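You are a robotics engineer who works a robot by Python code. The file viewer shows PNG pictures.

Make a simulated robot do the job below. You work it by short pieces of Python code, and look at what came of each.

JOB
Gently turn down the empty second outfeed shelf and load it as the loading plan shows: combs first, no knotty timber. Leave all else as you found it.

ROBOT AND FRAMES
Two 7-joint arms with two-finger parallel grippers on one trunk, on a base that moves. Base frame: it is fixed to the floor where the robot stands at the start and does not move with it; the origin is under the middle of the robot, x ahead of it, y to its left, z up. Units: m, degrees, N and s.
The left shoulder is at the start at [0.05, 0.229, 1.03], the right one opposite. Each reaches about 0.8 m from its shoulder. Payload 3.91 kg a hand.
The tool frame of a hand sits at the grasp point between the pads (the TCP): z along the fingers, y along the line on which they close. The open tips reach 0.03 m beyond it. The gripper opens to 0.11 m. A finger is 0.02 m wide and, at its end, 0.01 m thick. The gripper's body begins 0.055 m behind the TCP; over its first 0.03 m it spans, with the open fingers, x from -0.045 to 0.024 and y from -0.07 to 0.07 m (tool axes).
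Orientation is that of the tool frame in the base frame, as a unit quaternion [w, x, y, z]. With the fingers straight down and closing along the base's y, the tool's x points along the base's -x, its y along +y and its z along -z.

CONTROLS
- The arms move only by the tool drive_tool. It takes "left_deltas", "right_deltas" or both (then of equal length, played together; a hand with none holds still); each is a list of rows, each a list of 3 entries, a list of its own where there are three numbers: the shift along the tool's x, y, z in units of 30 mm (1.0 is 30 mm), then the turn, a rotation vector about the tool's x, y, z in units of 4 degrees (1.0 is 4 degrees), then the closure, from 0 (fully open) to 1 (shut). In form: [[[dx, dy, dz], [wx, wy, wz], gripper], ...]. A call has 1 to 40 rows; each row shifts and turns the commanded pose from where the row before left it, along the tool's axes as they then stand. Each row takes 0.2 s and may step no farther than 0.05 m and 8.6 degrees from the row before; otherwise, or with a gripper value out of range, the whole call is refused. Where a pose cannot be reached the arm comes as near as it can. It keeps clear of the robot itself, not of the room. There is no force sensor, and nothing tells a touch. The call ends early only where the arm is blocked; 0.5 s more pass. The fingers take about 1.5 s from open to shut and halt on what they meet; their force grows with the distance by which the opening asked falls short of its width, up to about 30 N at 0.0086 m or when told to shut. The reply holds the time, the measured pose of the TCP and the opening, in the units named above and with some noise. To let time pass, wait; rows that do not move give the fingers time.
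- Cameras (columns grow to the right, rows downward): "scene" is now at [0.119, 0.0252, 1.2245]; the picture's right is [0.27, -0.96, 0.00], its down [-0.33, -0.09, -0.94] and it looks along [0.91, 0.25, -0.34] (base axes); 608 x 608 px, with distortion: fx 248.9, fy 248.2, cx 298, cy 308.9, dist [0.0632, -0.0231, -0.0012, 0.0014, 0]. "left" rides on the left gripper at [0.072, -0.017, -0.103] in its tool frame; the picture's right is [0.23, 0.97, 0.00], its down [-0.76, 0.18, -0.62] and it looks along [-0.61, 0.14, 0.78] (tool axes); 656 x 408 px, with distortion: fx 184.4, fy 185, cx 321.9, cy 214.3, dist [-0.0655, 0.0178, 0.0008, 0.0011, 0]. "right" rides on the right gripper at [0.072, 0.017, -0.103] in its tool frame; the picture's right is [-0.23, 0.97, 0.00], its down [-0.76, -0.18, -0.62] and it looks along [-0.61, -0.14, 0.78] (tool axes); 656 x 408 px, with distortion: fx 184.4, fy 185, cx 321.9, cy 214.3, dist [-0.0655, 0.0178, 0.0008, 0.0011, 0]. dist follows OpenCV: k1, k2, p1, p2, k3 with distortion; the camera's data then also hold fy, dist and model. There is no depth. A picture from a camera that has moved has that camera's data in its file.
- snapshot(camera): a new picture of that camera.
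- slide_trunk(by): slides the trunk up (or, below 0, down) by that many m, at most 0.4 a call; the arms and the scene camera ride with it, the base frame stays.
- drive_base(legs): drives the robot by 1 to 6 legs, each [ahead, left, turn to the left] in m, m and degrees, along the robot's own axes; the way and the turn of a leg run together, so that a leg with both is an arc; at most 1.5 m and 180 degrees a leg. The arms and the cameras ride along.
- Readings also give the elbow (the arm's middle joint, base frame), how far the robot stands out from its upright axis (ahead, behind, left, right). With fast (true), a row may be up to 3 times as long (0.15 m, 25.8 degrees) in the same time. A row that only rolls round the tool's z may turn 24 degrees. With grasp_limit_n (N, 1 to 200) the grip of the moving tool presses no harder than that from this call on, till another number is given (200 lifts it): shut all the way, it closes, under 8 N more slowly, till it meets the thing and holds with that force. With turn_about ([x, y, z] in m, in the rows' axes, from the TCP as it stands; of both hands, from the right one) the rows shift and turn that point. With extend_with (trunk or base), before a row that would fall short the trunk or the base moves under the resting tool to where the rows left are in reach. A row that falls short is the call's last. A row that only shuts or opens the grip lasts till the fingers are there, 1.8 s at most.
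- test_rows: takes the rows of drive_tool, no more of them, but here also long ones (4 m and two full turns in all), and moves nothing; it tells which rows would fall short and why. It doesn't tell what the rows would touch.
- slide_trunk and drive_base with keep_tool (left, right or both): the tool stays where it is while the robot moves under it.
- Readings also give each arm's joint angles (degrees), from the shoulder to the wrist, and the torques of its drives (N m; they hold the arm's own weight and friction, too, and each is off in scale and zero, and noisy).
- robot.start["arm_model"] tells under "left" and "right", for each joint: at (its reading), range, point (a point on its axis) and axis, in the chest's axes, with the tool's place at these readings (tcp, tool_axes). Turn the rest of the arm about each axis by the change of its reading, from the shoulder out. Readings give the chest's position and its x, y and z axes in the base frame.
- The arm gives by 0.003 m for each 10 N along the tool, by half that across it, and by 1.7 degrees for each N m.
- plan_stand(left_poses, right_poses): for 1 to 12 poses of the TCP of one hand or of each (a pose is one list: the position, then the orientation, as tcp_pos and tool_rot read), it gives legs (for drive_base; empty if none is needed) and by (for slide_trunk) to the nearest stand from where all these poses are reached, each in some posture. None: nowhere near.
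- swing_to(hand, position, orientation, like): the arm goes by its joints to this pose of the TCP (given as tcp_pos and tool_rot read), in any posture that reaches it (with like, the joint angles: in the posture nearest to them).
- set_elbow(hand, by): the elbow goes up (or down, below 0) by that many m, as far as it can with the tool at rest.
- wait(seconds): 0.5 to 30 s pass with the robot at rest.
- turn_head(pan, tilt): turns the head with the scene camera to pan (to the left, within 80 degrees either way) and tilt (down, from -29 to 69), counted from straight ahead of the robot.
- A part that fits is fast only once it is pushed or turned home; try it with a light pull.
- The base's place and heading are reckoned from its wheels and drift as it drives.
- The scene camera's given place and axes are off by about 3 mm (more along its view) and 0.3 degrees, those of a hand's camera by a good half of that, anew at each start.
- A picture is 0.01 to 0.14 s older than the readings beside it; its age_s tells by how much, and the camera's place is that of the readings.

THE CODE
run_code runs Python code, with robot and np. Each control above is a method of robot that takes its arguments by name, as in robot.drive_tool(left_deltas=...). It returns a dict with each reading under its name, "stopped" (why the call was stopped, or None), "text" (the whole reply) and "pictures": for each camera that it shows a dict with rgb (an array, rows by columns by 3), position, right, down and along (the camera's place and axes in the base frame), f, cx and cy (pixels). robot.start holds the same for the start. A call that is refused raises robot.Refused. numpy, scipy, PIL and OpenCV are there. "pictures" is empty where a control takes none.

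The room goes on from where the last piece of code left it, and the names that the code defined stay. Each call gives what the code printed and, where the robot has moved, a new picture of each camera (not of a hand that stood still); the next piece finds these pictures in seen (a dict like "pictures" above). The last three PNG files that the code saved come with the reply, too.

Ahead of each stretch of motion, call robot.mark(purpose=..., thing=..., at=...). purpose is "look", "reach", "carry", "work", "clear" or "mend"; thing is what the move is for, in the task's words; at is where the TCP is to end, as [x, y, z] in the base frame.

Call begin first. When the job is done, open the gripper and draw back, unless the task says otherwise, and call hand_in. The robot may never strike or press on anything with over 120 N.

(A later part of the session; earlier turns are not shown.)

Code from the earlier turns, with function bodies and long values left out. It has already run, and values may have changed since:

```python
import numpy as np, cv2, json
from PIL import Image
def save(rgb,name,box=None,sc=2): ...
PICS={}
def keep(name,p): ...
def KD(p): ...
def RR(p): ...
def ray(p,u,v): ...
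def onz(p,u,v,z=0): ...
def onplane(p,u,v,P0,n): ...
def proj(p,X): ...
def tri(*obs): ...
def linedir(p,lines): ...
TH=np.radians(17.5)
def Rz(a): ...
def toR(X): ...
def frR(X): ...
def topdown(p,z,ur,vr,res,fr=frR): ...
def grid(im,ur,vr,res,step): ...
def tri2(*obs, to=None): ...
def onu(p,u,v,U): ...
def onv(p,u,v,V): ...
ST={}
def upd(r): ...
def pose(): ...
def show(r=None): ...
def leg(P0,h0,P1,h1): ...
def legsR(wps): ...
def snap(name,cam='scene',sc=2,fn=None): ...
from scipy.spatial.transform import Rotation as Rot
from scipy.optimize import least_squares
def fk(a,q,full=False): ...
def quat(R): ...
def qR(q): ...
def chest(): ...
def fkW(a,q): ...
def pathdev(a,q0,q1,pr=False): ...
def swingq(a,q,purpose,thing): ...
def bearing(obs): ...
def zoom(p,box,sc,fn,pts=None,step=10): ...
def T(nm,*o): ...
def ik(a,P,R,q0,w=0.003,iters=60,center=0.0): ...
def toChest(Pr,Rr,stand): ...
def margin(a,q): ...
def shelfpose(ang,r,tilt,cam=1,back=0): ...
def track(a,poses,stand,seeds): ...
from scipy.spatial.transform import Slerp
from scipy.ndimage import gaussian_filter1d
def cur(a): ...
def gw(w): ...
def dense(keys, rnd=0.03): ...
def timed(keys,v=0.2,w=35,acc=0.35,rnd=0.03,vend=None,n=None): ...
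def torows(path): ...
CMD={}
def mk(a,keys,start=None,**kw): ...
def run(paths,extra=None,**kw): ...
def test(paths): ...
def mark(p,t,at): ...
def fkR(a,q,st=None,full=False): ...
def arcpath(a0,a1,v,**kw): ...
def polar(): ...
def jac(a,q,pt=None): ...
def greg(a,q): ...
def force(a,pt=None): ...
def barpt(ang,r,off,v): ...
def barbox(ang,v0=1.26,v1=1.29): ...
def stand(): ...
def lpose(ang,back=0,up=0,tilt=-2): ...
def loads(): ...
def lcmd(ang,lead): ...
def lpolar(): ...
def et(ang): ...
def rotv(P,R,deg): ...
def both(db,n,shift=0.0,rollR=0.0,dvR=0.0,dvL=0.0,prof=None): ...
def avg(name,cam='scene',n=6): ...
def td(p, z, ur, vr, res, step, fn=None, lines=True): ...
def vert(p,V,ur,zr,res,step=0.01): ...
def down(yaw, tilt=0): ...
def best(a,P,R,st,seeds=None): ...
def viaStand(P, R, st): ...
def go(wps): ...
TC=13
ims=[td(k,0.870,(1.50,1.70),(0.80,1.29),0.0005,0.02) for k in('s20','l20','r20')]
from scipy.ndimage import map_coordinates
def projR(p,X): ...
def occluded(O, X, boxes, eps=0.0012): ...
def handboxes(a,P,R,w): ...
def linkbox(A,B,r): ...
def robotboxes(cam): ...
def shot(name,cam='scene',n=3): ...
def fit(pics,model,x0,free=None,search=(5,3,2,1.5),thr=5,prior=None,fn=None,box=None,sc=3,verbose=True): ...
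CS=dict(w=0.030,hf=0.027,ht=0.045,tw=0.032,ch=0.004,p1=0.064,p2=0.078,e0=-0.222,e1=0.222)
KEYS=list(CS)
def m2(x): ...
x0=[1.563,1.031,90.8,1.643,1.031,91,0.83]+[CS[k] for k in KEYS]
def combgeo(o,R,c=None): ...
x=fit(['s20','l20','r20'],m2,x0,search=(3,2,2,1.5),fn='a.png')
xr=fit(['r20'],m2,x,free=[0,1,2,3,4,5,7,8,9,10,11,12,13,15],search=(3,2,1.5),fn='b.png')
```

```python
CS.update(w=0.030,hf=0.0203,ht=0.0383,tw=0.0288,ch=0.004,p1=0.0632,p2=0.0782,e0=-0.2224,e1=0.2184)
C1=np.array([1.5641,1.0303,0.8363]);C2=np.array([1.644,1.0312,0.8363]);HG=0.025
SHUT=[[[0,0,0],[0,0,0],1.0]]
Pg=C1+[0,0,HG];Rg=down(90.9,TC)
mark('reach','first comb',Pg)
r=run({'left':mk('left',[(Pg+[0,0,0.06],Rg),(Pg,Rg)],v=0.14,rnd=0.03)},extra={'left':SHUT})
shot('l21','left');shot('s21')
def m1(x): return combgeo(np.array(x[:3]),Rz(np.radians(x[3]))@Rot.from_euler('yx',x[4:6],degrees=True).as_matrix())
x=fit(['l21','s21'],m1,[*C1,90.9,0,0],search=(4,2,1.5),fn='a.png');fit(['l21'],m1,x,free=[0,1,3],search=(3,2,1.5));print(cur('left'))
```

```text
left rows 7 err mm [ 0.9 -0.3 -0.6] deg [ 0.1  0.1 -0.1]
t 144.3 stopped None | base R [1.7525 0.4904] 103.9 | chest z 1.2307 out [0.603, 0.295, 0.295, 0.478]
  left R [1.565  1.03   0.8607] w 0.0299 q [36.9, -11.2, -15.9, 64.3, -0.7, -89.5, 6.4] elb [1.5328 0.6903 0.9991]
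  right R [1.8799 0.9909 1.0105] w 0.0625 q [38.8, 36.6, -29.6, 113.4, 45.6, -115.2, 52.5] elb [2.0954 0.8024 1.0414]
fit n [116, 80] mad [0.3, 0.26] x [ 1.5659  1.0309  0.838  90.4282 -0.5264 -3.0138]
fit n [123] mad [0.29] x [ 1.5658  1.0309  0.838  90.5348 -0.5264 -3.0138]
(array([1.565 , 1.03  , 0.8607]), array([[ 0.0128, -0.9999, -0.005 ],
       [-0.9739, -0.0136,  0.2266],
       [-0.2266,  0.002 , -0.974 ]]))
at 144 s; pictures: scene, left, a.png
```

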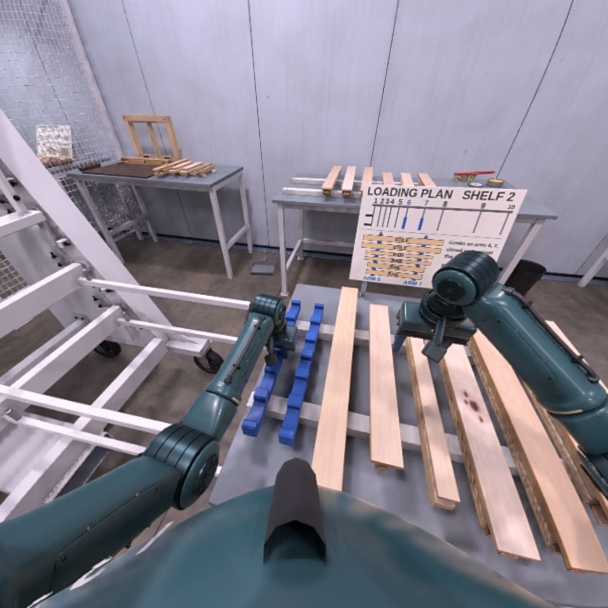

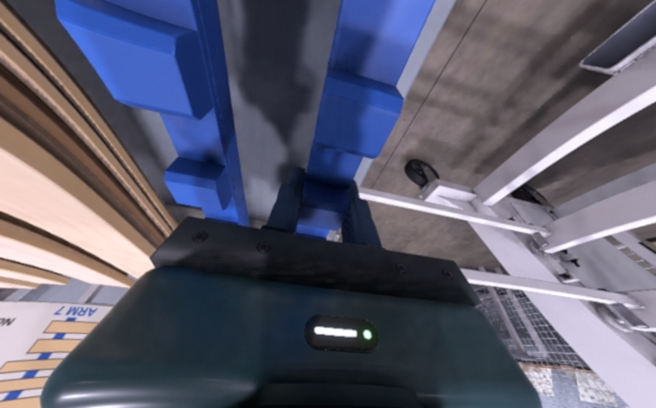

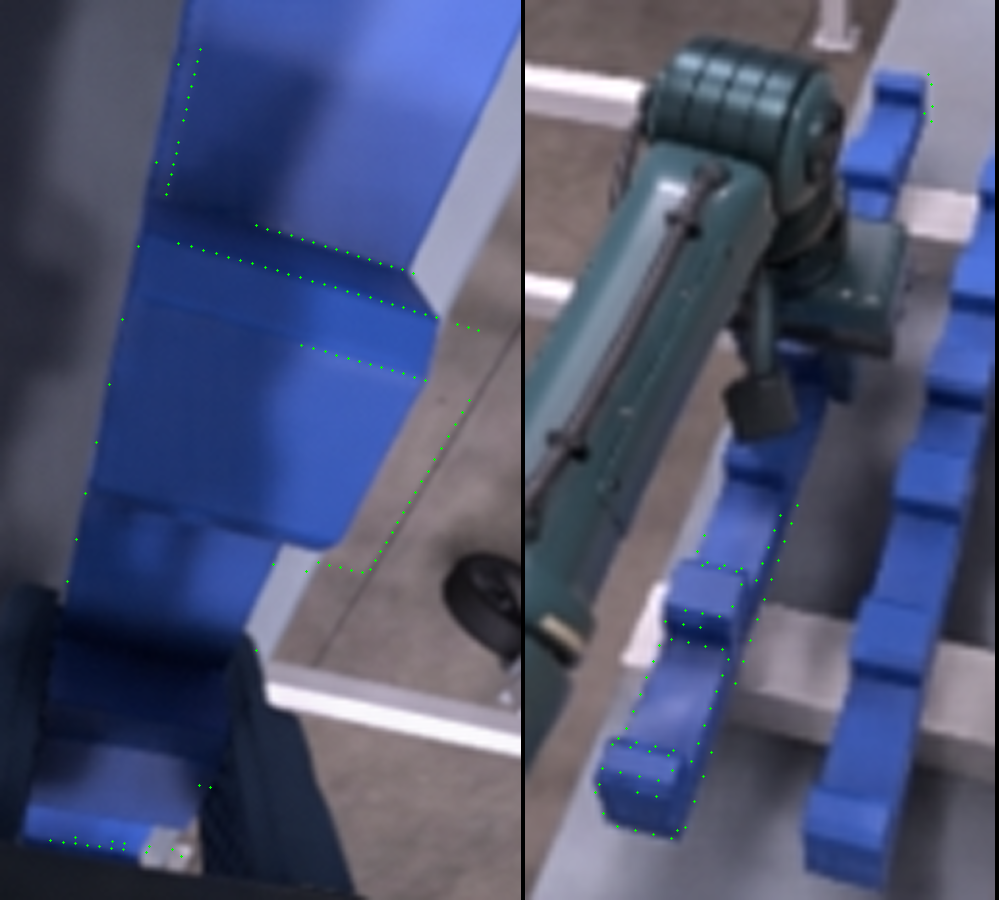

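```python
def body(ahead,left,z,yaw=0,tilt=0,st=None):
    Pb,h=pose();Pb=toR(Pb);hd=np.degrees(h-TH)
    if st is not None: Pb=np.array([st[0],st[1],0]);hd=st[2]
    return Pb+Rz(np.radians(hd))@np.array([ahead,left,z]),down(hd+yaw,tilt)
def hold(path,n): return [path[0]]*n+path
G={}
P,R=cur('left');G['left']=(R.T@(C1-P),R.T@Rz(np.radians(90.8)))
PL,RL_=body(0.48,0.30,0.96,0,TC)
pl=mk('left',[(P+[0,0,0.07],None),(P+[-0.05,-0.03,0.10],None),(PL,RL_)],rnd=0.05,v=0.2)
Pg=C2+[0,0,HG];Rg=down(90.8,TC)
pr=hold(mk('right',[(Pg+[0.015,-0.004,0.12],Rg),(Pg+[0,0,0.065],Rg),(Pg,Rg)],v=0.18,rnd=0.04,vend=0.15),4)
print(len(pl),len(pr),min(np.linalg.norm(pl[min(i,len(pl)-1)][0]-pr[i][0]) for i in range(len(pr))))
test({'left':pl,'right':pr})
mark('reach','second comb',Pg)
r=run({'left':pl,'right':pr},extra={'right':SHUT})
shot('r22','right');shot('l22','left');shot('s22');None
```

```text
12 18 0.33567158624799287
every row is in reach
left rows 18 err mm [-0.2  0.2 -0.1] deg [-0.1 -0.3  0.6]
right rows 18 err mm [-0.3  3.1 -0.8] deg [-0.1 -0.  -0. ]
t 149.0 stopped None | base R [1.7525 0.4904] 103.9 | chest z 1.2312 out [0.588, 0.295, 0.389, 0.306]
  left R [1.3457 0.8845 0.9599] w 0.0299 q [24.9, 19.3, -2.0, 104.8, 21.4, -115.3, 8.3] elb [1.3853 0.5963 0.9749]
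  right R [1.6437 1.0343 0.8605] w 0.0299 q [54.2, 4.0, -64.1, 62.4, 36.8, -84.7, 63.1] elb [1.9063 0.8431 1.06  ]
at 149 s; pictures: scene, right, left
```

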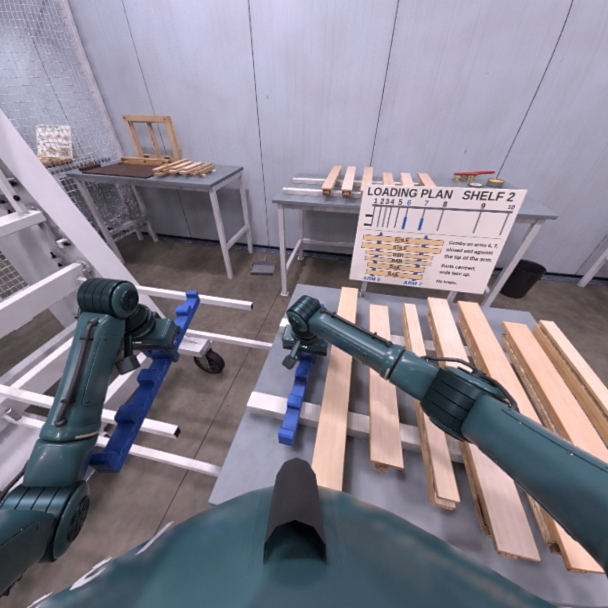

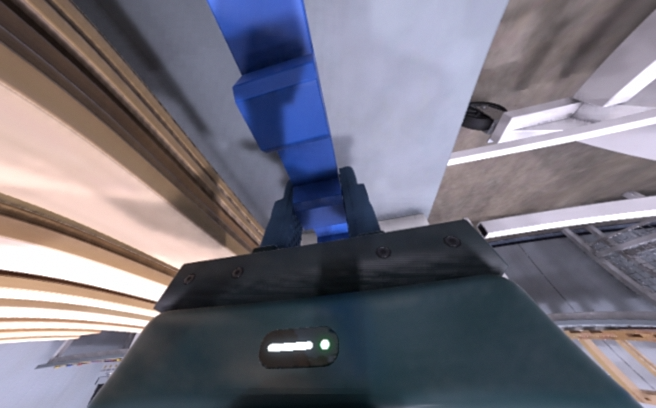

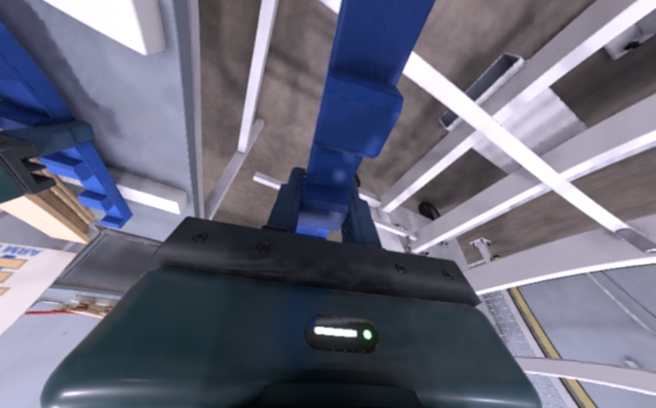

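```python
zoom('s22',(40,400,160,520),7,'a.png')
print(np.abs(PICS['l22']['rgb']-PICS['l21']['rgb'])[70:230,300:400].mean())
Image.fromarray(np.hstack([cv2.resize(np.clip(PICS[k]['rgb'][0:245,280:440],0,255).astype(np.uint8),None,fx=4,fy=4,interpolation=cv2.INTER_CUBIC) for k in('l21','l22')])).save('b.png')
ARMV={10:1.525,9:1.04,8:0.345,7:0.0,6:-0.345,5:-0.52,4:-0.67}
def armsgeo(o,yaw,arms,w=0.02,dv=None,pitch=0,h=0.03):
    # origin: top centre of the tip of arm 7; local x toward the hinge, y to the robot's left (-v)
    R=Rz(np.radians(yaw))@Rot.from_euler('y',pitch,degrees=True).as_matrix();S=[];B=[]
    for k in arms:
        y=-(ARMV[k]+(dv or {}).get(k,0))
        for yy in(y-w/2,y+w/2):
            for z in(0,-h): S.append([[0.003,yy,z],[0.72,yy,z]])
            S.append([[0,yy,0],[0,yy,-h]])
        S+=[[[0,y-w/2,0],[0,y+w/2,0]],[[0,y-w/2,-h],[0,y+w/2,-h]]]
        B.append((o,R,[0,y-w/2,-h],[0.8,y+w/2,0]))
    return list(np.array(S)@R.T+o),B
print([toR(onz('s22',*uv,0.777)) for uv in [(179,427),(251,301)]])
A9=toR(onz('s22',179,427,0.777))
def mA(x): return armsgeo(np.array(x[:3]),x[3],[9,10],x[4],{10:x[5]})
x=fit(['s22','s20'],mA,[A9[0]+0.018,A9[1]-1.04,0.777,181,0.02,0],search=(5,3,2,1.5),free=[0,1,3,4,5],fn='c.png')
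```

```text
25.119638888888886
[array([1.3763, 0.8102, 0.777 ]), array([1.3569, 1.3157, 0.777 ])]
fit n [125, 201] mad [0.24, 0.17] x [  1.3888  -0.2363   0.777  180.9595   0.0198   0.0138]
at 149 s; pictures: a.png, b.png, c.png
```

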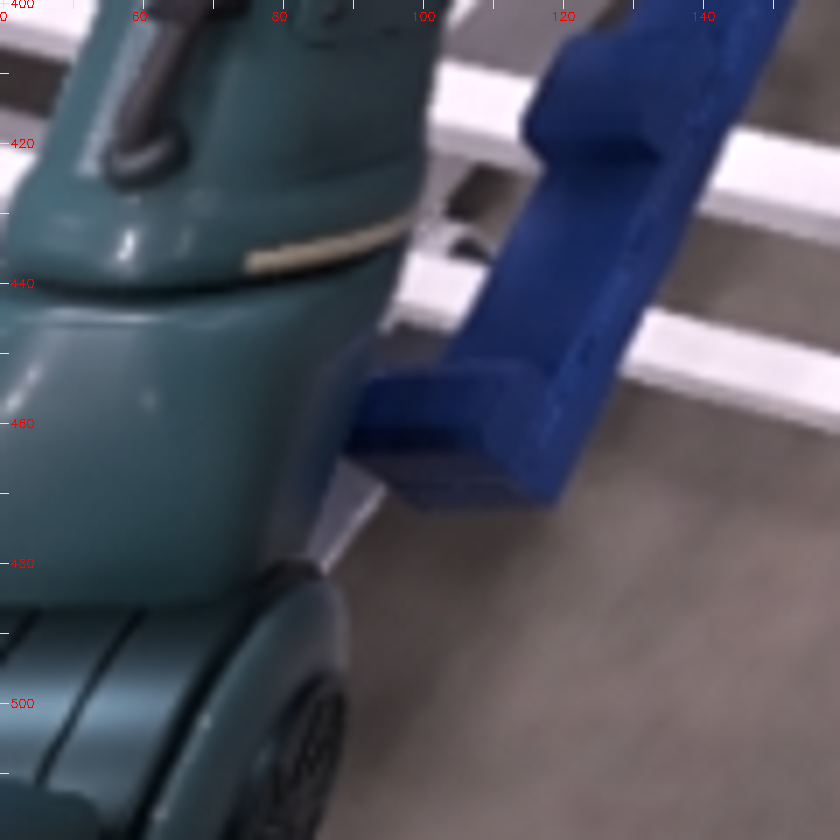

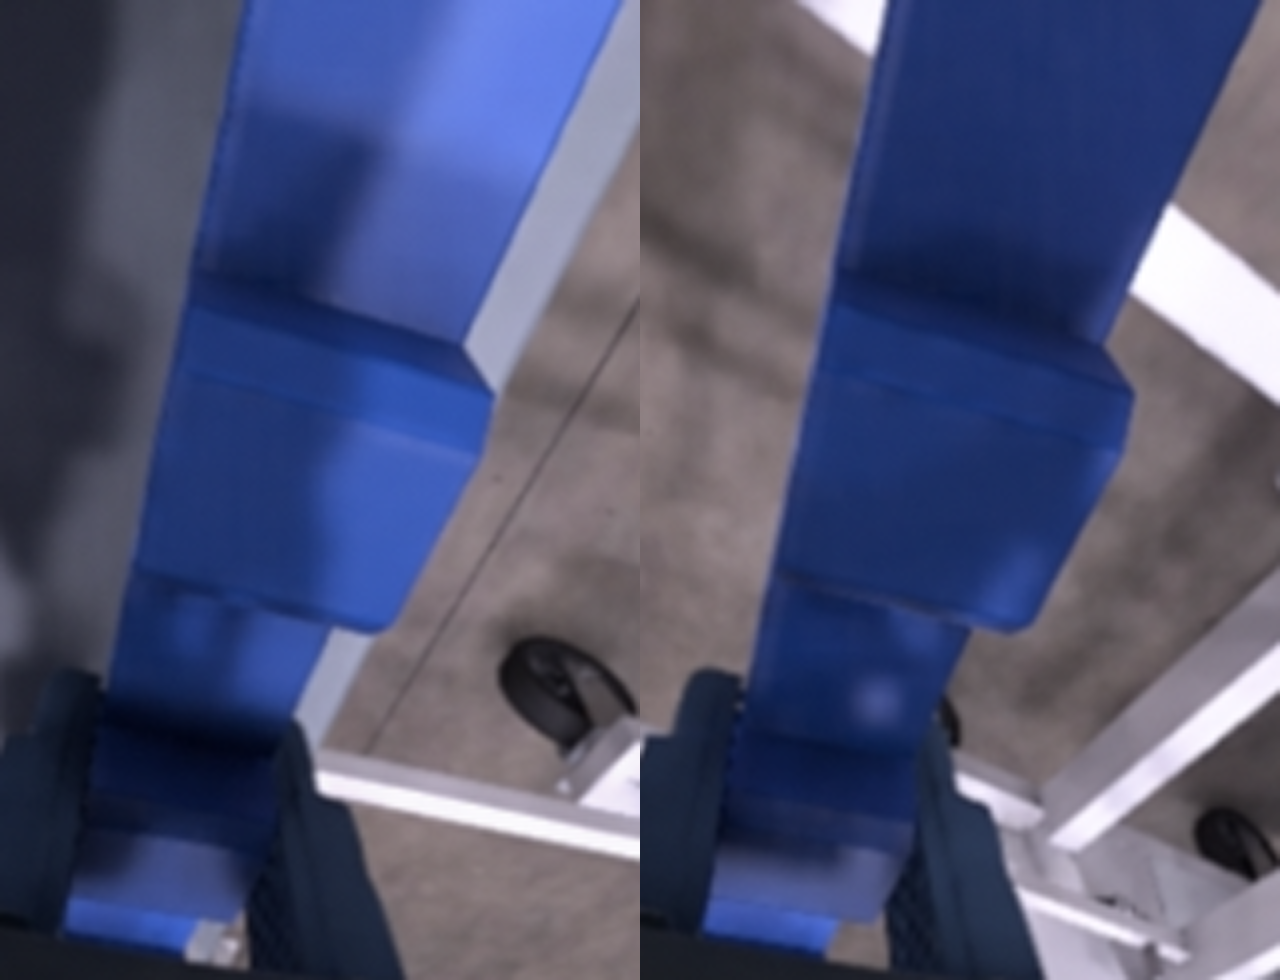

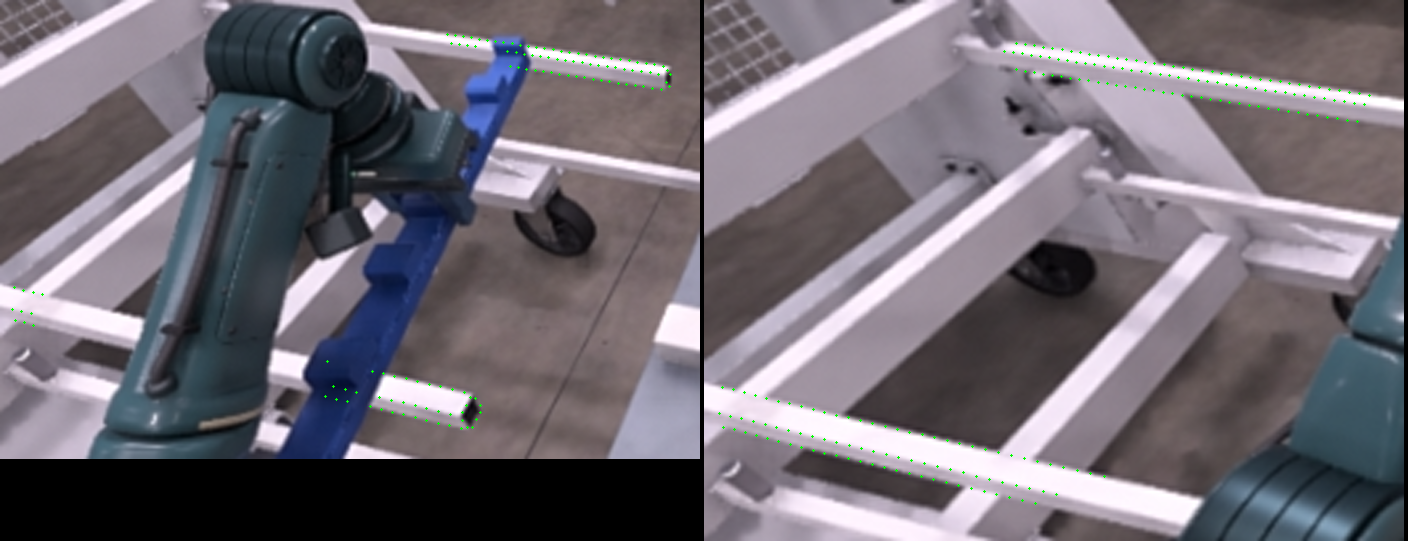

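```python
P,R=cur('right');G['right']=(R.T@(C2-P),R.T@Rz(np.radians(90.8)))
pr=mk('right',[(P+[0,0,0.07],None),body(0.54,-0.07,0.96,0,TC)],rnd=0.04,v=0.16)
pl=mk('left',[body(0.54,0.27,0.915,0,TC)],v=0.12,start=CMD['left'])
mark('carry','combs',[1.17,-0.41,0.8])
r=run({'left':pl,'right':pr})
go([(1.80,0.0,140),(1.68,-0.25,181)])
shot('r23','right');shot('l23','left');shot('s23');save(PICS['s23']['rgb'],'a.png')
```

```text
left rows 6 err mm [-1.   0.1 -0.4] deg [ 0.1 -0.1 -0.4]
right rows 6 err mm [ 0.8 -2.2  1.6] deg [-0.1  0.1 -0.1]
t 150.7 stopped None | base R [1.7525 0.4904] 103.9 | chest z 1.2308 out [0.571, 0.295, 0.363, 0.37]
  left R [1.3596 0.9498 0.9146] w 0.0299 q [31.0, 14.9, -8.2, 87.6, 17.3, -103.4, 7.6] elb [1.4002 0.632  0.9851]
  right R [1.6915 1.0292 0.9616] w 0.0299 q [58.7, 16.2, -59.6, 83.5, 46.3, -96.6, 52.8] elb [1.9677 0.8638 1.0806]
t 159.5 stopped stopped in leg 2: the robot was blocked (the scanner: something stands in the base's way); the commanded pose is now the measured one | base R [ 1.714 -0.104] 160.5 | chest z 1.23 out [0.571, 0.295, 0.362, 0.371]
  left R [ 1.114  -0.1836  0.915 ] w 0.0299 q [31.1, 14.8, -8.2, 87.5, 17.1, -103.5, 8.0] elb [ 1.4049 -0.3217  0.9838]
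  right R [1.2292 0.1366 0.9619] w 0.0299 q [58.6, 16.3, -59.6, 83.8, 46.0, -96.5, 53.0] elb [1.5178 0.2802 1.082 ]
at 160 s; pictures: scene, right, left, a.png
```

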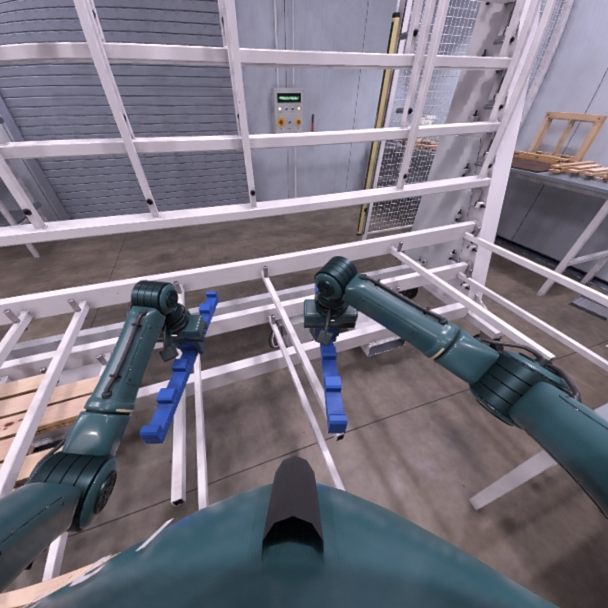

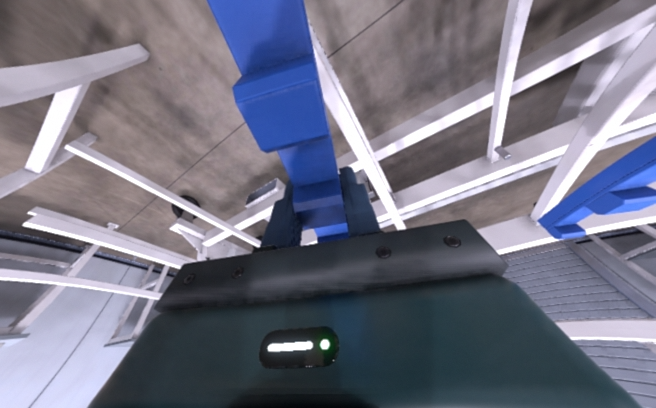

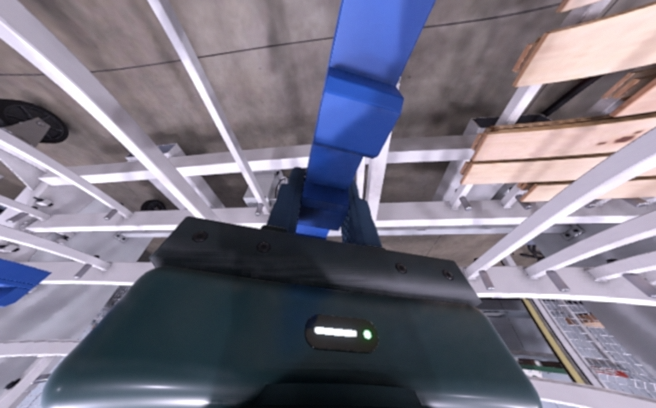

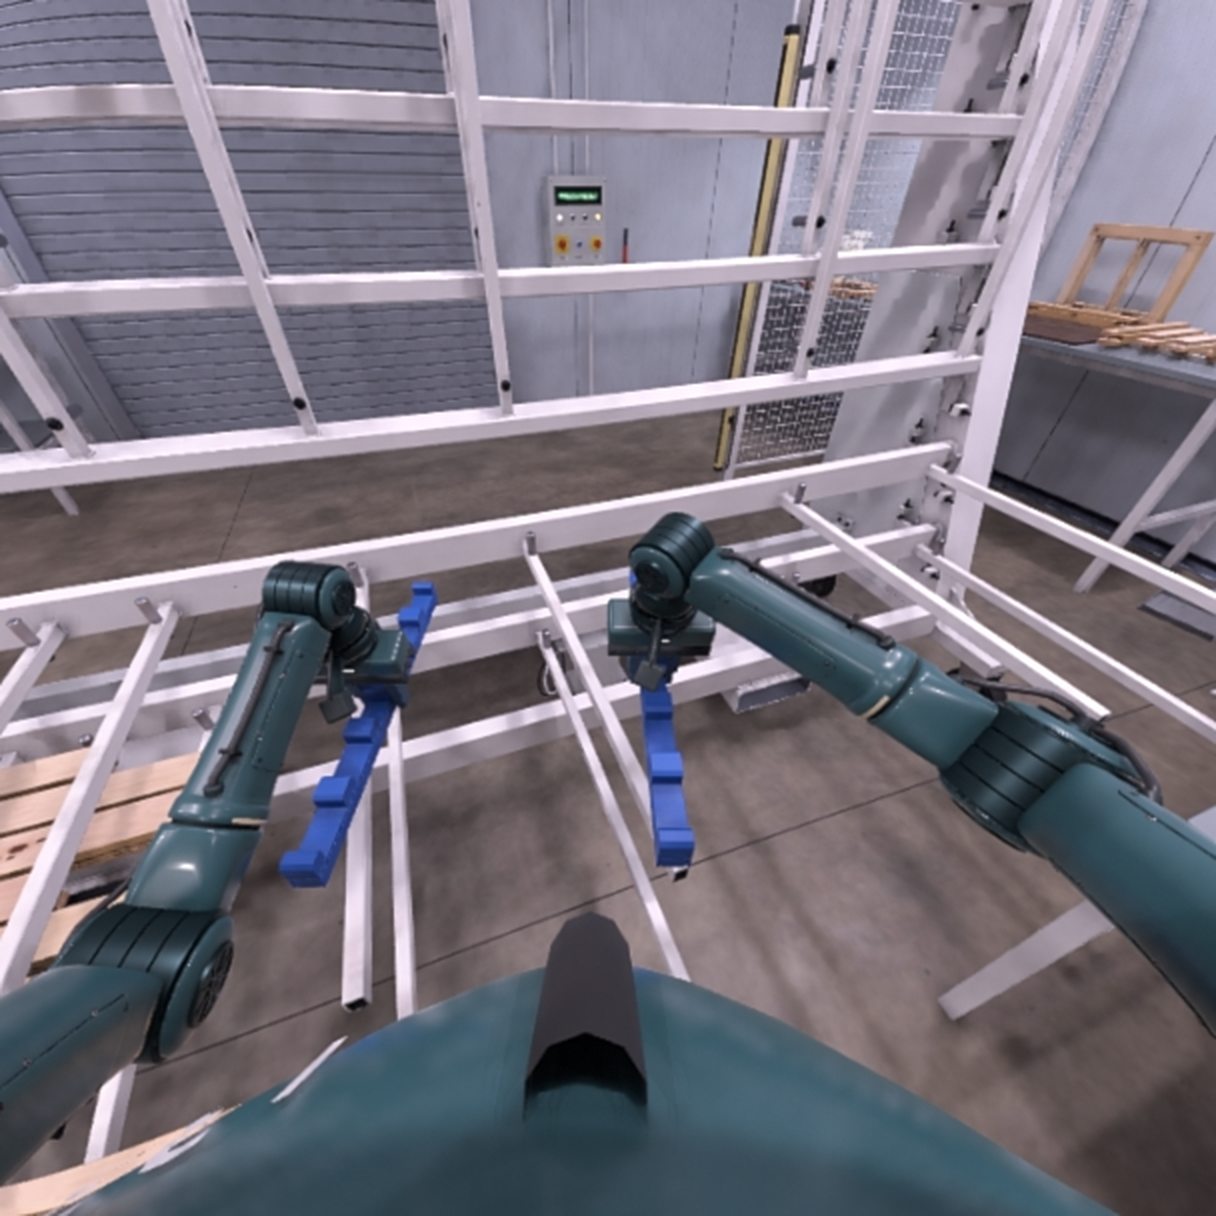

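```python
print(r['text'][-300:])
t7=toR(onz('s23',178,499,0.777));print('tip7',t7,'root7',toR(onz('s23',179,292,0.777)),'root6',toR(onz('s23',84,304,0.777)),'root8',toR(onz('s23',267,279,0.777)))
ARMV[10]=1.539
def mA(x): return armsgeo(np.array(x[:3]),x[3],[6,7,8,9],x[4],{6:x[5],8:x[6],9:x[7]},x[8])
x=fit(['s23','l23','r23'],mA,[t7[0],t7[1],0.777,181,0.02,0,0,0,0],search=(6,4,3,2,1.5),free=[0,1,2,3,5,6,7,8],fn='a.png');XA=x
print('long timber',[toR(onz('s23',*uv,0.61)) for uv in [(0,592),(110,555),(40,607)]],[toR(onz('l23',*uv,0.61)) for uv in [(562,10),(600,2)]])
print('low arm 8',toR(onz('s23',339,488,0.555)),'low 7',toR(onz('s23',203,505,0.555)))
print('s18 duct',[toR(onz('s18',*uv,0.0)) for uv in [(312,363),(337,353)]],[toR(onz('s18',*uv,0.05)) for uv in [(313,356),(337,346)]],'timber end',[toR(onz('s18',*uv,0.61)) for uv in [(442,305),(333,259)]],'low tips',[toR(onz('s18',*uv,0.555)) for uv in [(461,328),(410,302)]])
zoom('s18',(280,225,520,375),5,'b.png')
```

```text
240.0]
trunk travel left (down, up): [-0.451, 0.052]
robot x, y, heading: [1.5239, 0.9947, 121.4]
stands out: [0.571, 0.295, 0.363, 0.37]
chest position: [1.5233, 0.9943, 1.2308]
chest axes: [[-0.5176, 0.8556, -0.0003], [-0.8556, -0.5176, -0.0002], [-0.0003, 0.0002, 1.0]]
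head pan, tilt: [0.1, 40.1]
tip7 [ 1.39   -0.2444  0.777 ] root7 [ 0.6509 -0.2533  0.777 ] root6 [ 0.6188 -0.587   0.777 ] root8 [0.6732 0.1125 0.777 ]
fit n [405, 109, 177] mad [0.21, 0.73, 0.3] x [  1.3867  -0.2492   0.7738 180.3907   0.02     0.0013   0.001    0.0162  -0.1246]
long timber [array([ 1.3904, -0.6519,  0.61  ]), array([ 1.3885, -0.4316,  0.61  ]), array([ 1.4362, -0.5581,  0.61  ])] [array([ 1.161 , -0.5028,  0.61  ]), array([ 1.159, -0.54 ,  0.61 ])]
low arm 8 [1.4355 0.112  0.555 ] low 7 [ 1.3484 -0.2455  0.555 ]
s18 duct [array([ 2.0203, -0.5815,  0.    ]), array([ 1.765 , -0.5811,  0.    ])] [array([ 1.999, -0.602,  0.05 ]), array([ 1.7479, -0.6096,  0.05  ])] timber end [array([ 1.3705, -0.0755,  0.61  ]), array([ 1.4204, -1.1734,  0.61  ])] low tips [array([1.4308, 0.1002, 0.555 ]), array([ 1.4161, -0.2667,  0.555 ])]
at 160 s; pictures: a.png, b.png
```

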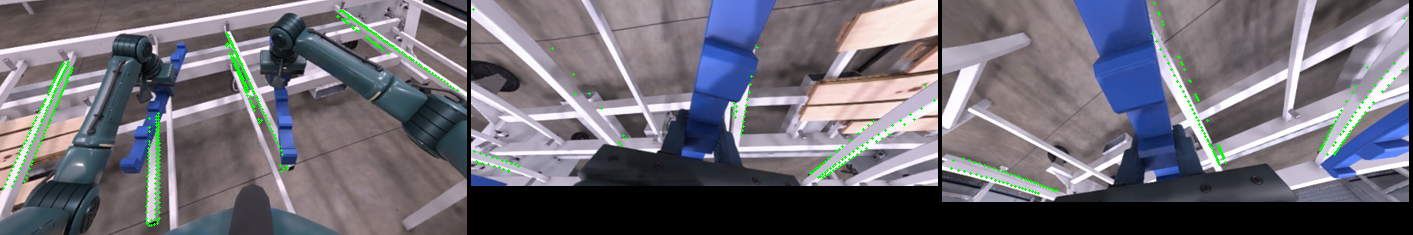

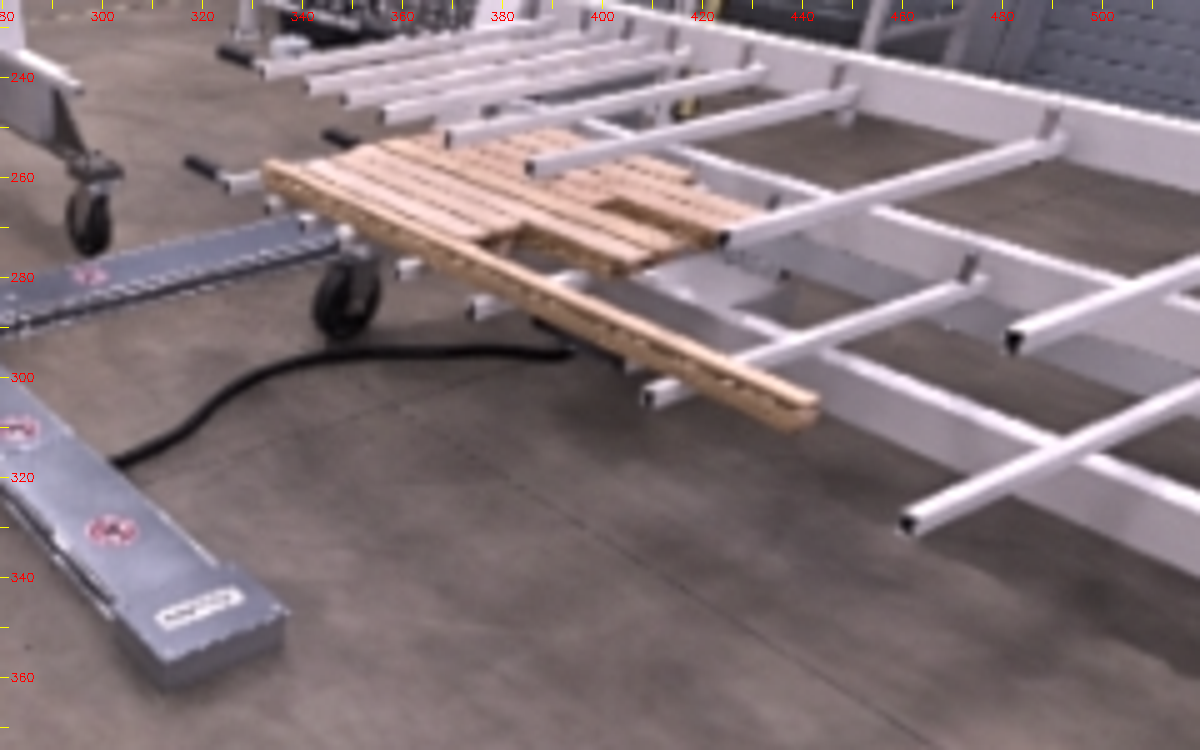

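```python
CAL={'scene':np.zeros(6),'left':np.zeros(6),'right':np.zeros(6)}
def camfix(p,c):
    # returns picture dict with corrected pose (c: mm shift in camera axes, deg rotation)
    R0=p.get('R0');
    if R0 is None: p['R0']=R0=RR(p);p['P0']=np.array(p['position'])
    R=R0@Rot.from_rotvec(np.radians(c[3:6])).as_matrix()
    p['position']=p['P0']+R0@(np.array(c[:3])/1000);p['right'],p['down'],p['along']=R.T
    return p
def fitm(items,x0,free,search=(5,3,2,1.5),thr=5,prior=None,fn=None,verbose=True):
    # items: list of (picname, model(x), camparams(x) or None)
    x=np.array(x0,float)
    for sr in search:
        D=[]
        for k,model,cf in items:
            p=PICS[k];camfix(p,cf(x) if cf else CAL[p['cam']]);S,boxes=model(x);S=np.array(S);O=toR(p['position'])
            idx=[];ts=[]
            for i,(A,B) in enumerate(S):
                uv=projR(p,[A,B]);L=np.linalg.norm(uv[0]-uv[1]) if uv.min()>-5e3 else 180
                n=int(np.clip(L/3,1,80));idx+=[i]*n;ts+=list((np.arange(n)+.5)/n)
            idx=np.array(idx);ts=np.array(ts)[:,None];X=S[idx,0]*(1-ts)+S[idx,1]*ts;dv=S[idx,1]-S[idx,0];dv/=np.linalg.norm(dv,axis=1)[:,None]
            uv=projR(p,X);t=projR(p,X+dv*0.001)-uv;t/=np.linalg.norm(t,axis=1)[:,None]+1e-12;nn=np.stack([-t[:,1],t[:,0]],1)
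            H,W=p['rgb'].shape[:2];ok=(uv[:,0]>3)&(uv[:,0]<W-4)&(uv[:,1]>3)&(uv[:,1]<H-4)&~occluded(O,X,boxes+p.get('occ',[]),0.0004)
            idx,ts,uv,t,nn=idx[ok],ts[ok],uv[ok],t[ok],nn[ok]
            if len(uv)==0: continue
            off=np.arange(-sr-1,sr+1.01,0.25);prof=0
            for tt in(-0.8,0,0.8):
                q=uv[:,None]+nn[:,None]*off[None,:,None]+t[:,None]*tt
                prof=prof+np.stack([map_coordinates(p['rgb'][...,c].astype(float),[q[...,1],q[...,0]],order=1,mode='nearest') for c in range(3)],-1)/3
            g=np.linalg.norm(gaussian_filter1d(prof,2.0,axis=1,order=1,mode='nearest'),axis=-1)*4
            pk=(g[:,1:-1]>g[:,:-2])&(g[:,1:-1]>=g[:,2:]);sco=np.sqrt(g[:,1:-1])*pk*np.exp(-0.5*(off[1:-1]/(0.6*sr))**2)*(abs(off[1:-1])<=sr)
            j=sco.argmax(1)+1;ar=np.arange(len(j));g0,g1,g2=g[ar,j-1],g[ar,j],g[ar,j+1];o=off[j]+0.25*0.5*(g0-g2)/(g0-2*g1+g2-1e-9)
            ok=(sco.max(1)>0)&(g1>thr)
            if ok.any(): D.append((p,model,cf,idx[ok],ts[ok],(uv+nn*o[:,None])[ok],nn[ok]))
        def res(y,parts=False):
            z=x.copy();z[free]=y;out=[];cache={}
            for p,model,cf,idx,ts,tg,nn in D:
                if cf: camfix(p,cf(z))
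                if id(model) not in cache: cache[id(model)]=np.array(model(z)[0])
                S=cache[id(model)];out.append(((projR(p,S[idx,0]*(1-ts)+S[idx,1]*ts)-tg)*nn).sum(1))
            if parts: return out
            if prior: out.append(np.repeat(np.array([(z[i]-m)/sd*0.15 for i,(m,sd) in prior.items()]),40))
            return np.concatenate(out)
        sol=least_squares(res,x[free],loss='cauchy',f_scale=max(0.35,sr/4),x_scale='jac',max_nfev=25);x[free]=sol.x
    parts=res(x[free],True)
    if verbose: print('fit n',[len(r_) for r_ in parts],'mad',[round(float(np.median(abs(r_))),2) for r_ in parts],'x',np.round(x,4))
    if fn:
        ims=[]
        for (p,model,cf,idx,ts,tg,nn) in D:
            S=np.array(model(x)[0]);uv=projR(p,S[idx,0]*(1-ts)+S[idx,1]*ts)
            b=(max(0,int(uv[:,0].min())-12),max(0,int(uv[:,1].min())-12),min(p['rgb'].shape[1],int(uv[:,0].max())+12),min(p['rgb'].shape[0],int(uv[:,1].max())+12))
            ims.append((p,uv,b))
        tot=sum((b[2]-b[0])/(b[3]-b[1]) for _,_,b in ims);rows=1 if tot<2.2 or len(ims)==1 else 2
        per=int(np.ceil(len(ims)/rows));out=[]
        for i in range(0,len(ims),per):
            gr=ims[i:i+per];Hh=int(min(1100/rows,1500/sum((b[2]-b[0])/(b[3]-b[1]) for _,_,b in gr)));row=[]
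            for p,uv,b in gr:
                k=Hh/(b[3]-b[1]);im=cv2.resize(np.clip(p['rgb'],0,255).astype(np.uint8)[b[1]:b[3],b[0]:b[2]],(int((b[2]-b[0])*k),Hh),interpolation=cv2.INTER_CUBIC)
                for a_ in uv: cv2.circle(im,(int((a_[0]-b[0]+.5)*k),int((a_[1]-b[1]+.5)*k)),1,(0,255,0),-1)
                row.append(im)
            out.append(np.hstack(row))
        Wd=max(o.shape[1] for o in out);Image.fromarray(np.vstack([np.pad(o,((0,3),(0,Wd-o.shape[1]),(0,0))) for o in out])).save(fn)
    return x
def cg(u,v,z,yaw): return combgeo(np.array([u,v,z]),Rz(np.radians(yaw)))
def add(*ms): return sum([m[0] for m in ms],[]),sum([m[1] for m in ms],[])
mb=lambda x:add(cg(x[0],x[1],x[6],x[2]),cg(x[3],x[4],x[6],x[5]))
mb21=lambda x:add(cg(x[0]+x[19],x[1],x[6],x[2]+x[20]),cg(x[3],x[4],x[6],x[5]))
mb22=lambda x:cg(x[3]+x[21],x[4],x[6],x[5]+x[22])
cl=lambda x:x[7:13];cr=lambda x:x[13:19]
x0=[1.5641,1.0303,90.9,1.644,1.0312,90.9,0.8363]+[0]*16
pri={i:(0,1.5 if (i-7)%6<3 else 0.2) for i in range(7,19)};pri.update({19:(0,0.001),20:(0,0.3),21:(0,0.001),22:(0,0.3)})
x=fitm([('s20',mb,None),('l20',mb,cl),('l21',mb21,cl),('l22',mb22,cl),('r20',mb,cr),('r22',mb22,cr)],x0,list(range(23)),search=(9,7,5,3,2,1.5),prior=pri,fn='a.png')
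print(x[7:13],x[13:19],x[19:])
```

```text
fit n [352, 521, 577, 94, 634, 253] mad [0.27, 0.26, 0.38, 0.33, 0.14, 0.24] x [ 1.5631  1.032  90.7215  1.644   1.033  90.995   0.8343  2.3922  2.7787 -1.1884  0.396  -0.3578 -0.1065 -0.8289  0.2199  3.5198  0.0428  0.2154
 -0.0217  0.0012  0.0159  0.0007 -0.1309]
[ 2.3922  2.7787 -1.1884  0.396  -0.3578 -0.1065] [-0.8289  0.2199  3.5198  0.0428  0.2154 -0.0217] [ 0.0012  0.0159  0.0007 -0.1309]
at 160 s; pictures: a.png
```

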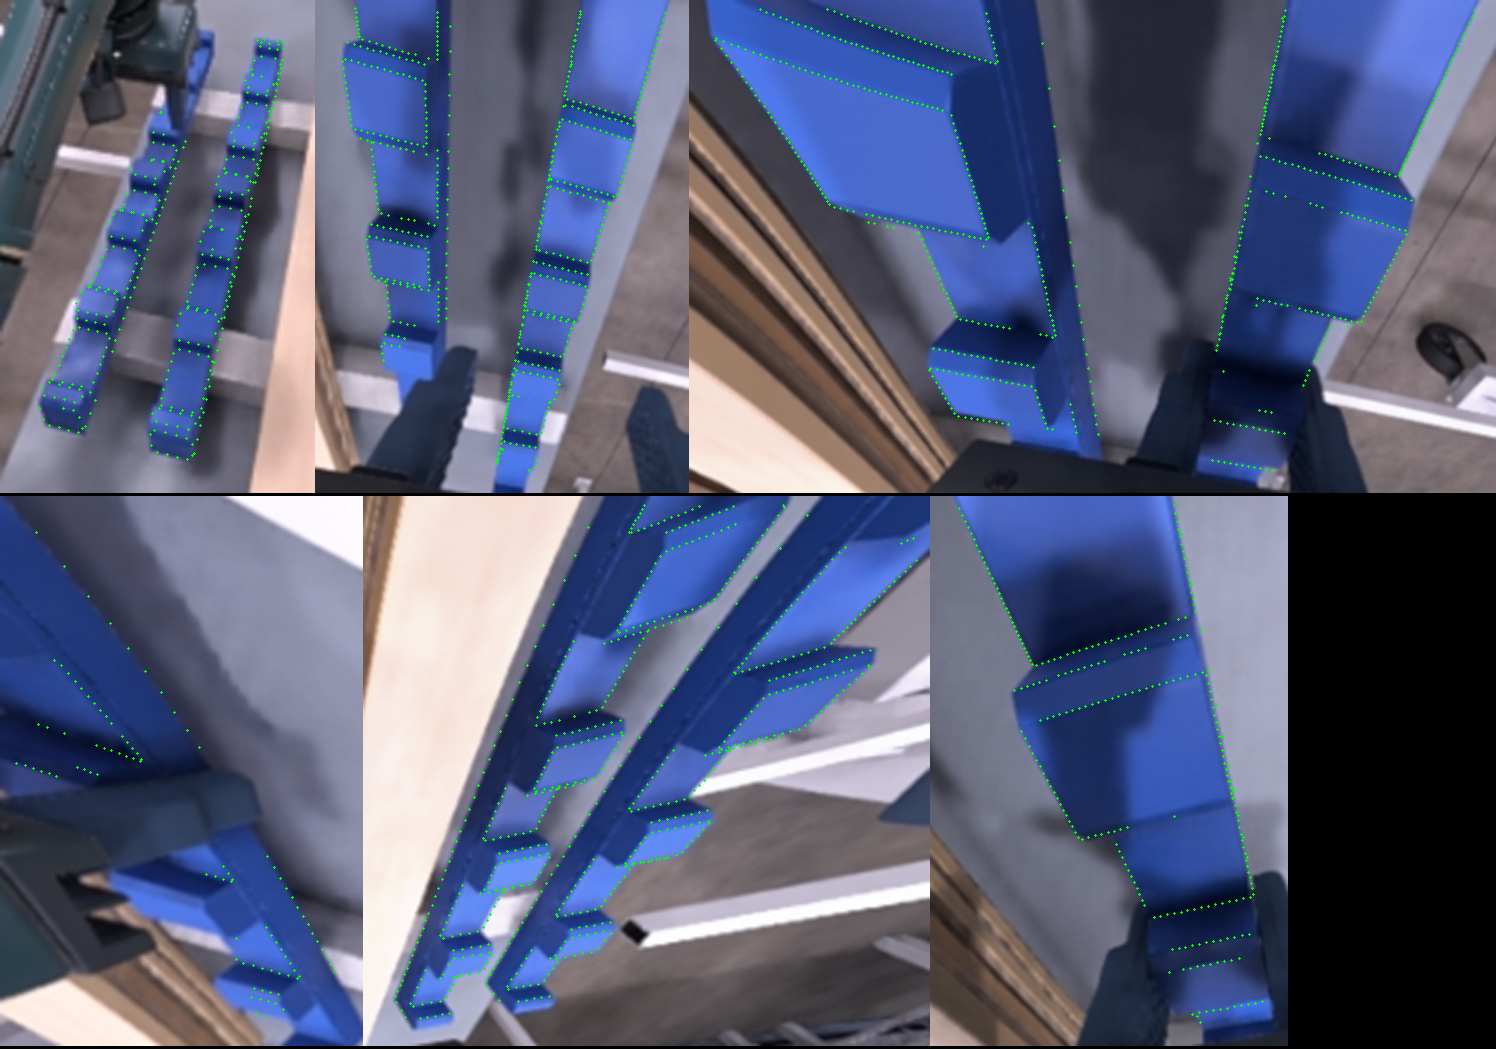

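```python
CAL['left']=x[7:13].copy();CAL['right']=x[13:19].copy()
for a,k,c in(('left','l21',(x[0]+x[19],x[1],x[6],x[2]+x[20])),('right','r22',(x[3]+x[21],x[4],x[6],x[5]+x[22]))):
    P,R=PICS[k]['hands'][a];G[a]=(R.T@(np.array(c[:3])-P),R.T@Rz(np.radians(c[3])));print(a,G[a][0],np.degrees(Rot.from_matrix(G[a][1]).as_rotvec()))
def held(a,PR=None):
    P,R=PR or cur(a);return P+R@G[a][0],R@G[a][1]
def handfor(a,o,Ro):
    R=Ro@G[a][1].T;return np.array(o)-R@G[a][0],R
_shot=shot
def shot(name,cam='scene',n=3):
    p=_shot(name,cam,n);camfix(p,CAL[cam]);return p
for k in('s23','l23','r23'):
    p=PICS[k]
    for a in('left','right'):
        o,R=held(a,p['hands'][a]);p['occ']=p['occ']+[(o,R,[-0.23,-0.018,-0.003],[0.225,0.018,0.041])]
XA=fitm([(k,mA,None) for k in('s23','l23','r23')],XA,[0,1,2,3,5,6,7,8],search=(5,3,2,1.5),fn='a.png')
def armframe(X,k):
    R=Rz(np.radians(X[3]))@Rot.from_euler('y',X[8],degrees=True).as_matrix();dv={6:X[5],8:X[6],9:X[7]}.get(k,0)
    return np.array(X[:3])+R@[0,-(ARMV[k]+dv),0],R
o6,R6=armframe(XA,6);print(o6)
Ph,Rh=handfor('left',o6+R6@[0.2184-0.008,0.028,0.045],R6)
path=mk('left',[((cur('left')[0]+Ph)/2+[0,0,0.015],Slerp([0,1],Rot.from_matrix([cur('left')[1],Rh]))(0.5).as_matrix()),(Ph,Rh)],rnd=0.1)
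test({'left':path+[handfor('left',o6+R6@[0.2214,0,-0.016],R6)+(1.0,)]})
```

```text
left [0.004  0.0006 0.0262] [   0.044  -166.9024   -0.1735]
right [ 0.0071 -0.0009  0.0252] [  -0.1408 -167.087     0.0444]
fit n [440, 113, 191] mad [0.32, 0.63, 0.42] x [  1.3878  -0.2501   0.7717 180.1997   0.02     0.0005   0.0002   0.0153  -0.3309]
[ 1.389  -0.5946  0.7717]
every row is in reach
at 160 s; pictures: scene, a.png
```

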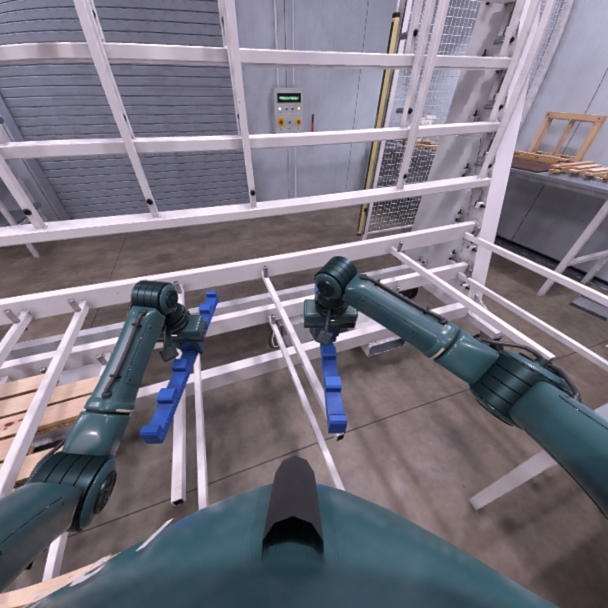

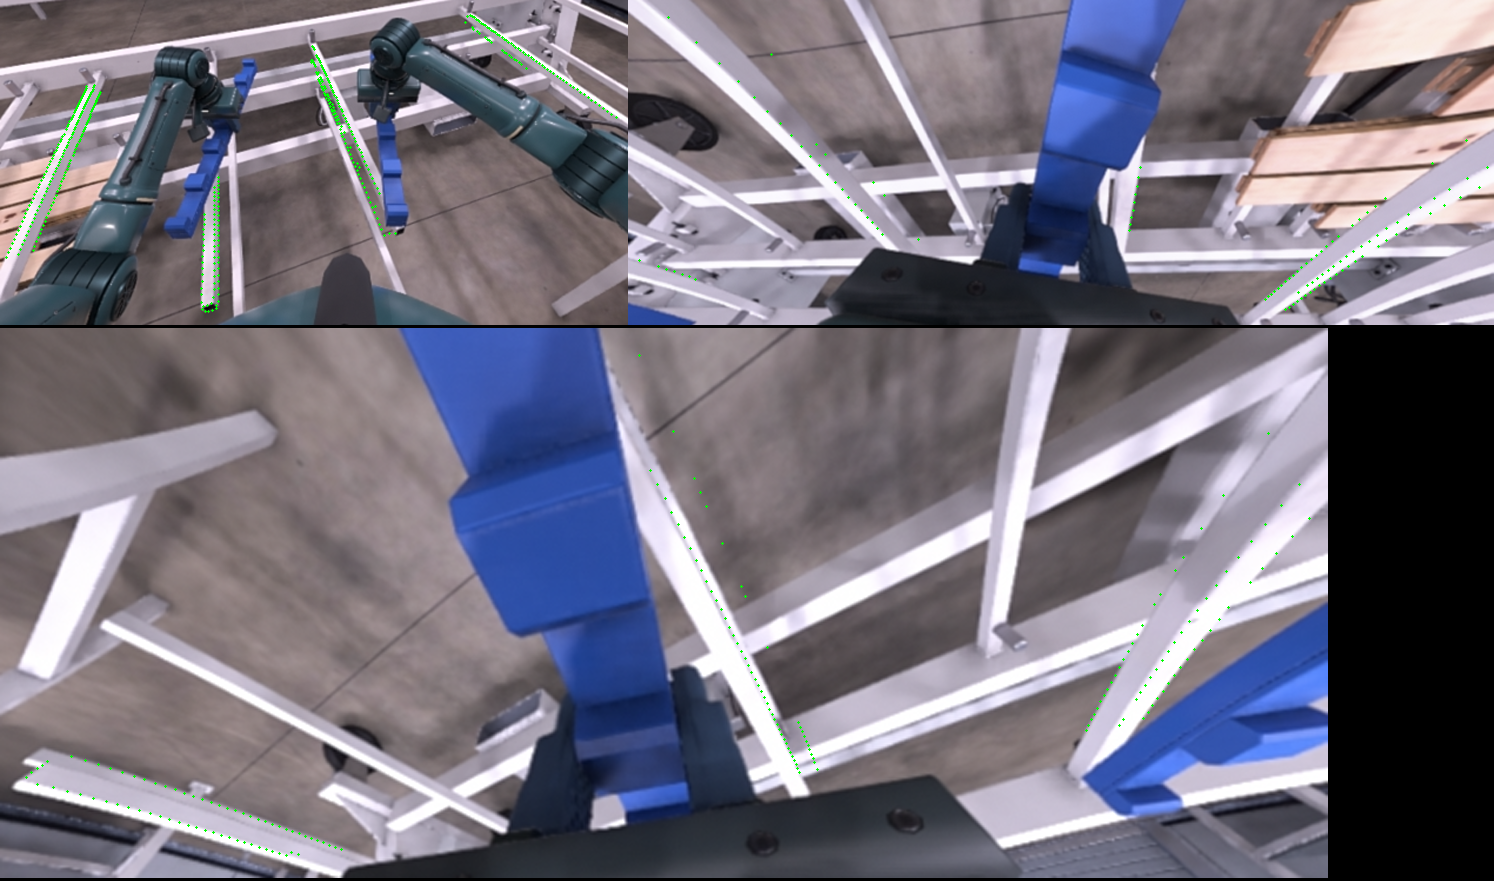

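```python
XA[6]=0.019;XA[2]=0.776;XA[8]=0;XA[3]=180.5
XA=fitm([(k,mA,None) for k in('s23','l23','r23')],XA,[0,1,2,3,5,6,7,8],search=(4,3,2,1.5),fn='b.png')
o6,R6=armframe(XA,6);print(o6)
Ph,Rh=handfor('left',o6+R6@[0.2184-0.008,0.028,0.045],R6)
path=mk('left',[((cur('left')[0]+Ph)/2+[0,0,0.015],Slerp([0,1],Rot.from_matrix([cur('left')[1],Rh]))(0.5).as_matrix()),(Ph,Rh)],rnd=0.1)
mark('carry','first comb onto arm 6',handfor('left',o6+R6@[0.2184,0,-0.015],R6)[0])
r=upd(robot.turn_head(pan=38,tilt=40))
r=run({'left':path})
def shots(n,cams=('scene','left','right')):
    for c in cams:
        p=shot(c[0]+str(n),c)
shots(24);save(PICS['s24']['rgb'],'a.png');save(PICS['l24']['rgb'],'c.png')
```

```text
fit n [444, 141, 232] mad [0.21, 0.56, 0.5] x [  1.3885  -0.2498   0.7722 180.2608   0.02     0.0006   0.0216   0.0153  -0.2611]
[ 1.3901 -0.5942  0.7722]
left rows 14 err mm [-0.   0.6 -0.7] deg [ 0.1 -0.2 -0.1]
t 164.1 stopped None | base R [ 1.714 -0.104] 160.5 | chest z 1.23 out [0.569, 0.295, 0.72, 0.37]
  left R [ 1.1821 -0.6219  0.8438] w 0.0299 q [0.3, 42.5, 35.9, 69.6, 37.8, -84.4, -20.3] elb [ 1.5009 -0.5058  1.0113]
  right R [1.2292 0.1365 0.962 ] w 0.0299 q [58.6, 16.3, -59.6, 83.8, 46.0, -96.5, 53.0] elb [1.5178 0.2802 1.082 ]
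at 164 s; pictures: scene, left, b.png, a.png, c.png
```

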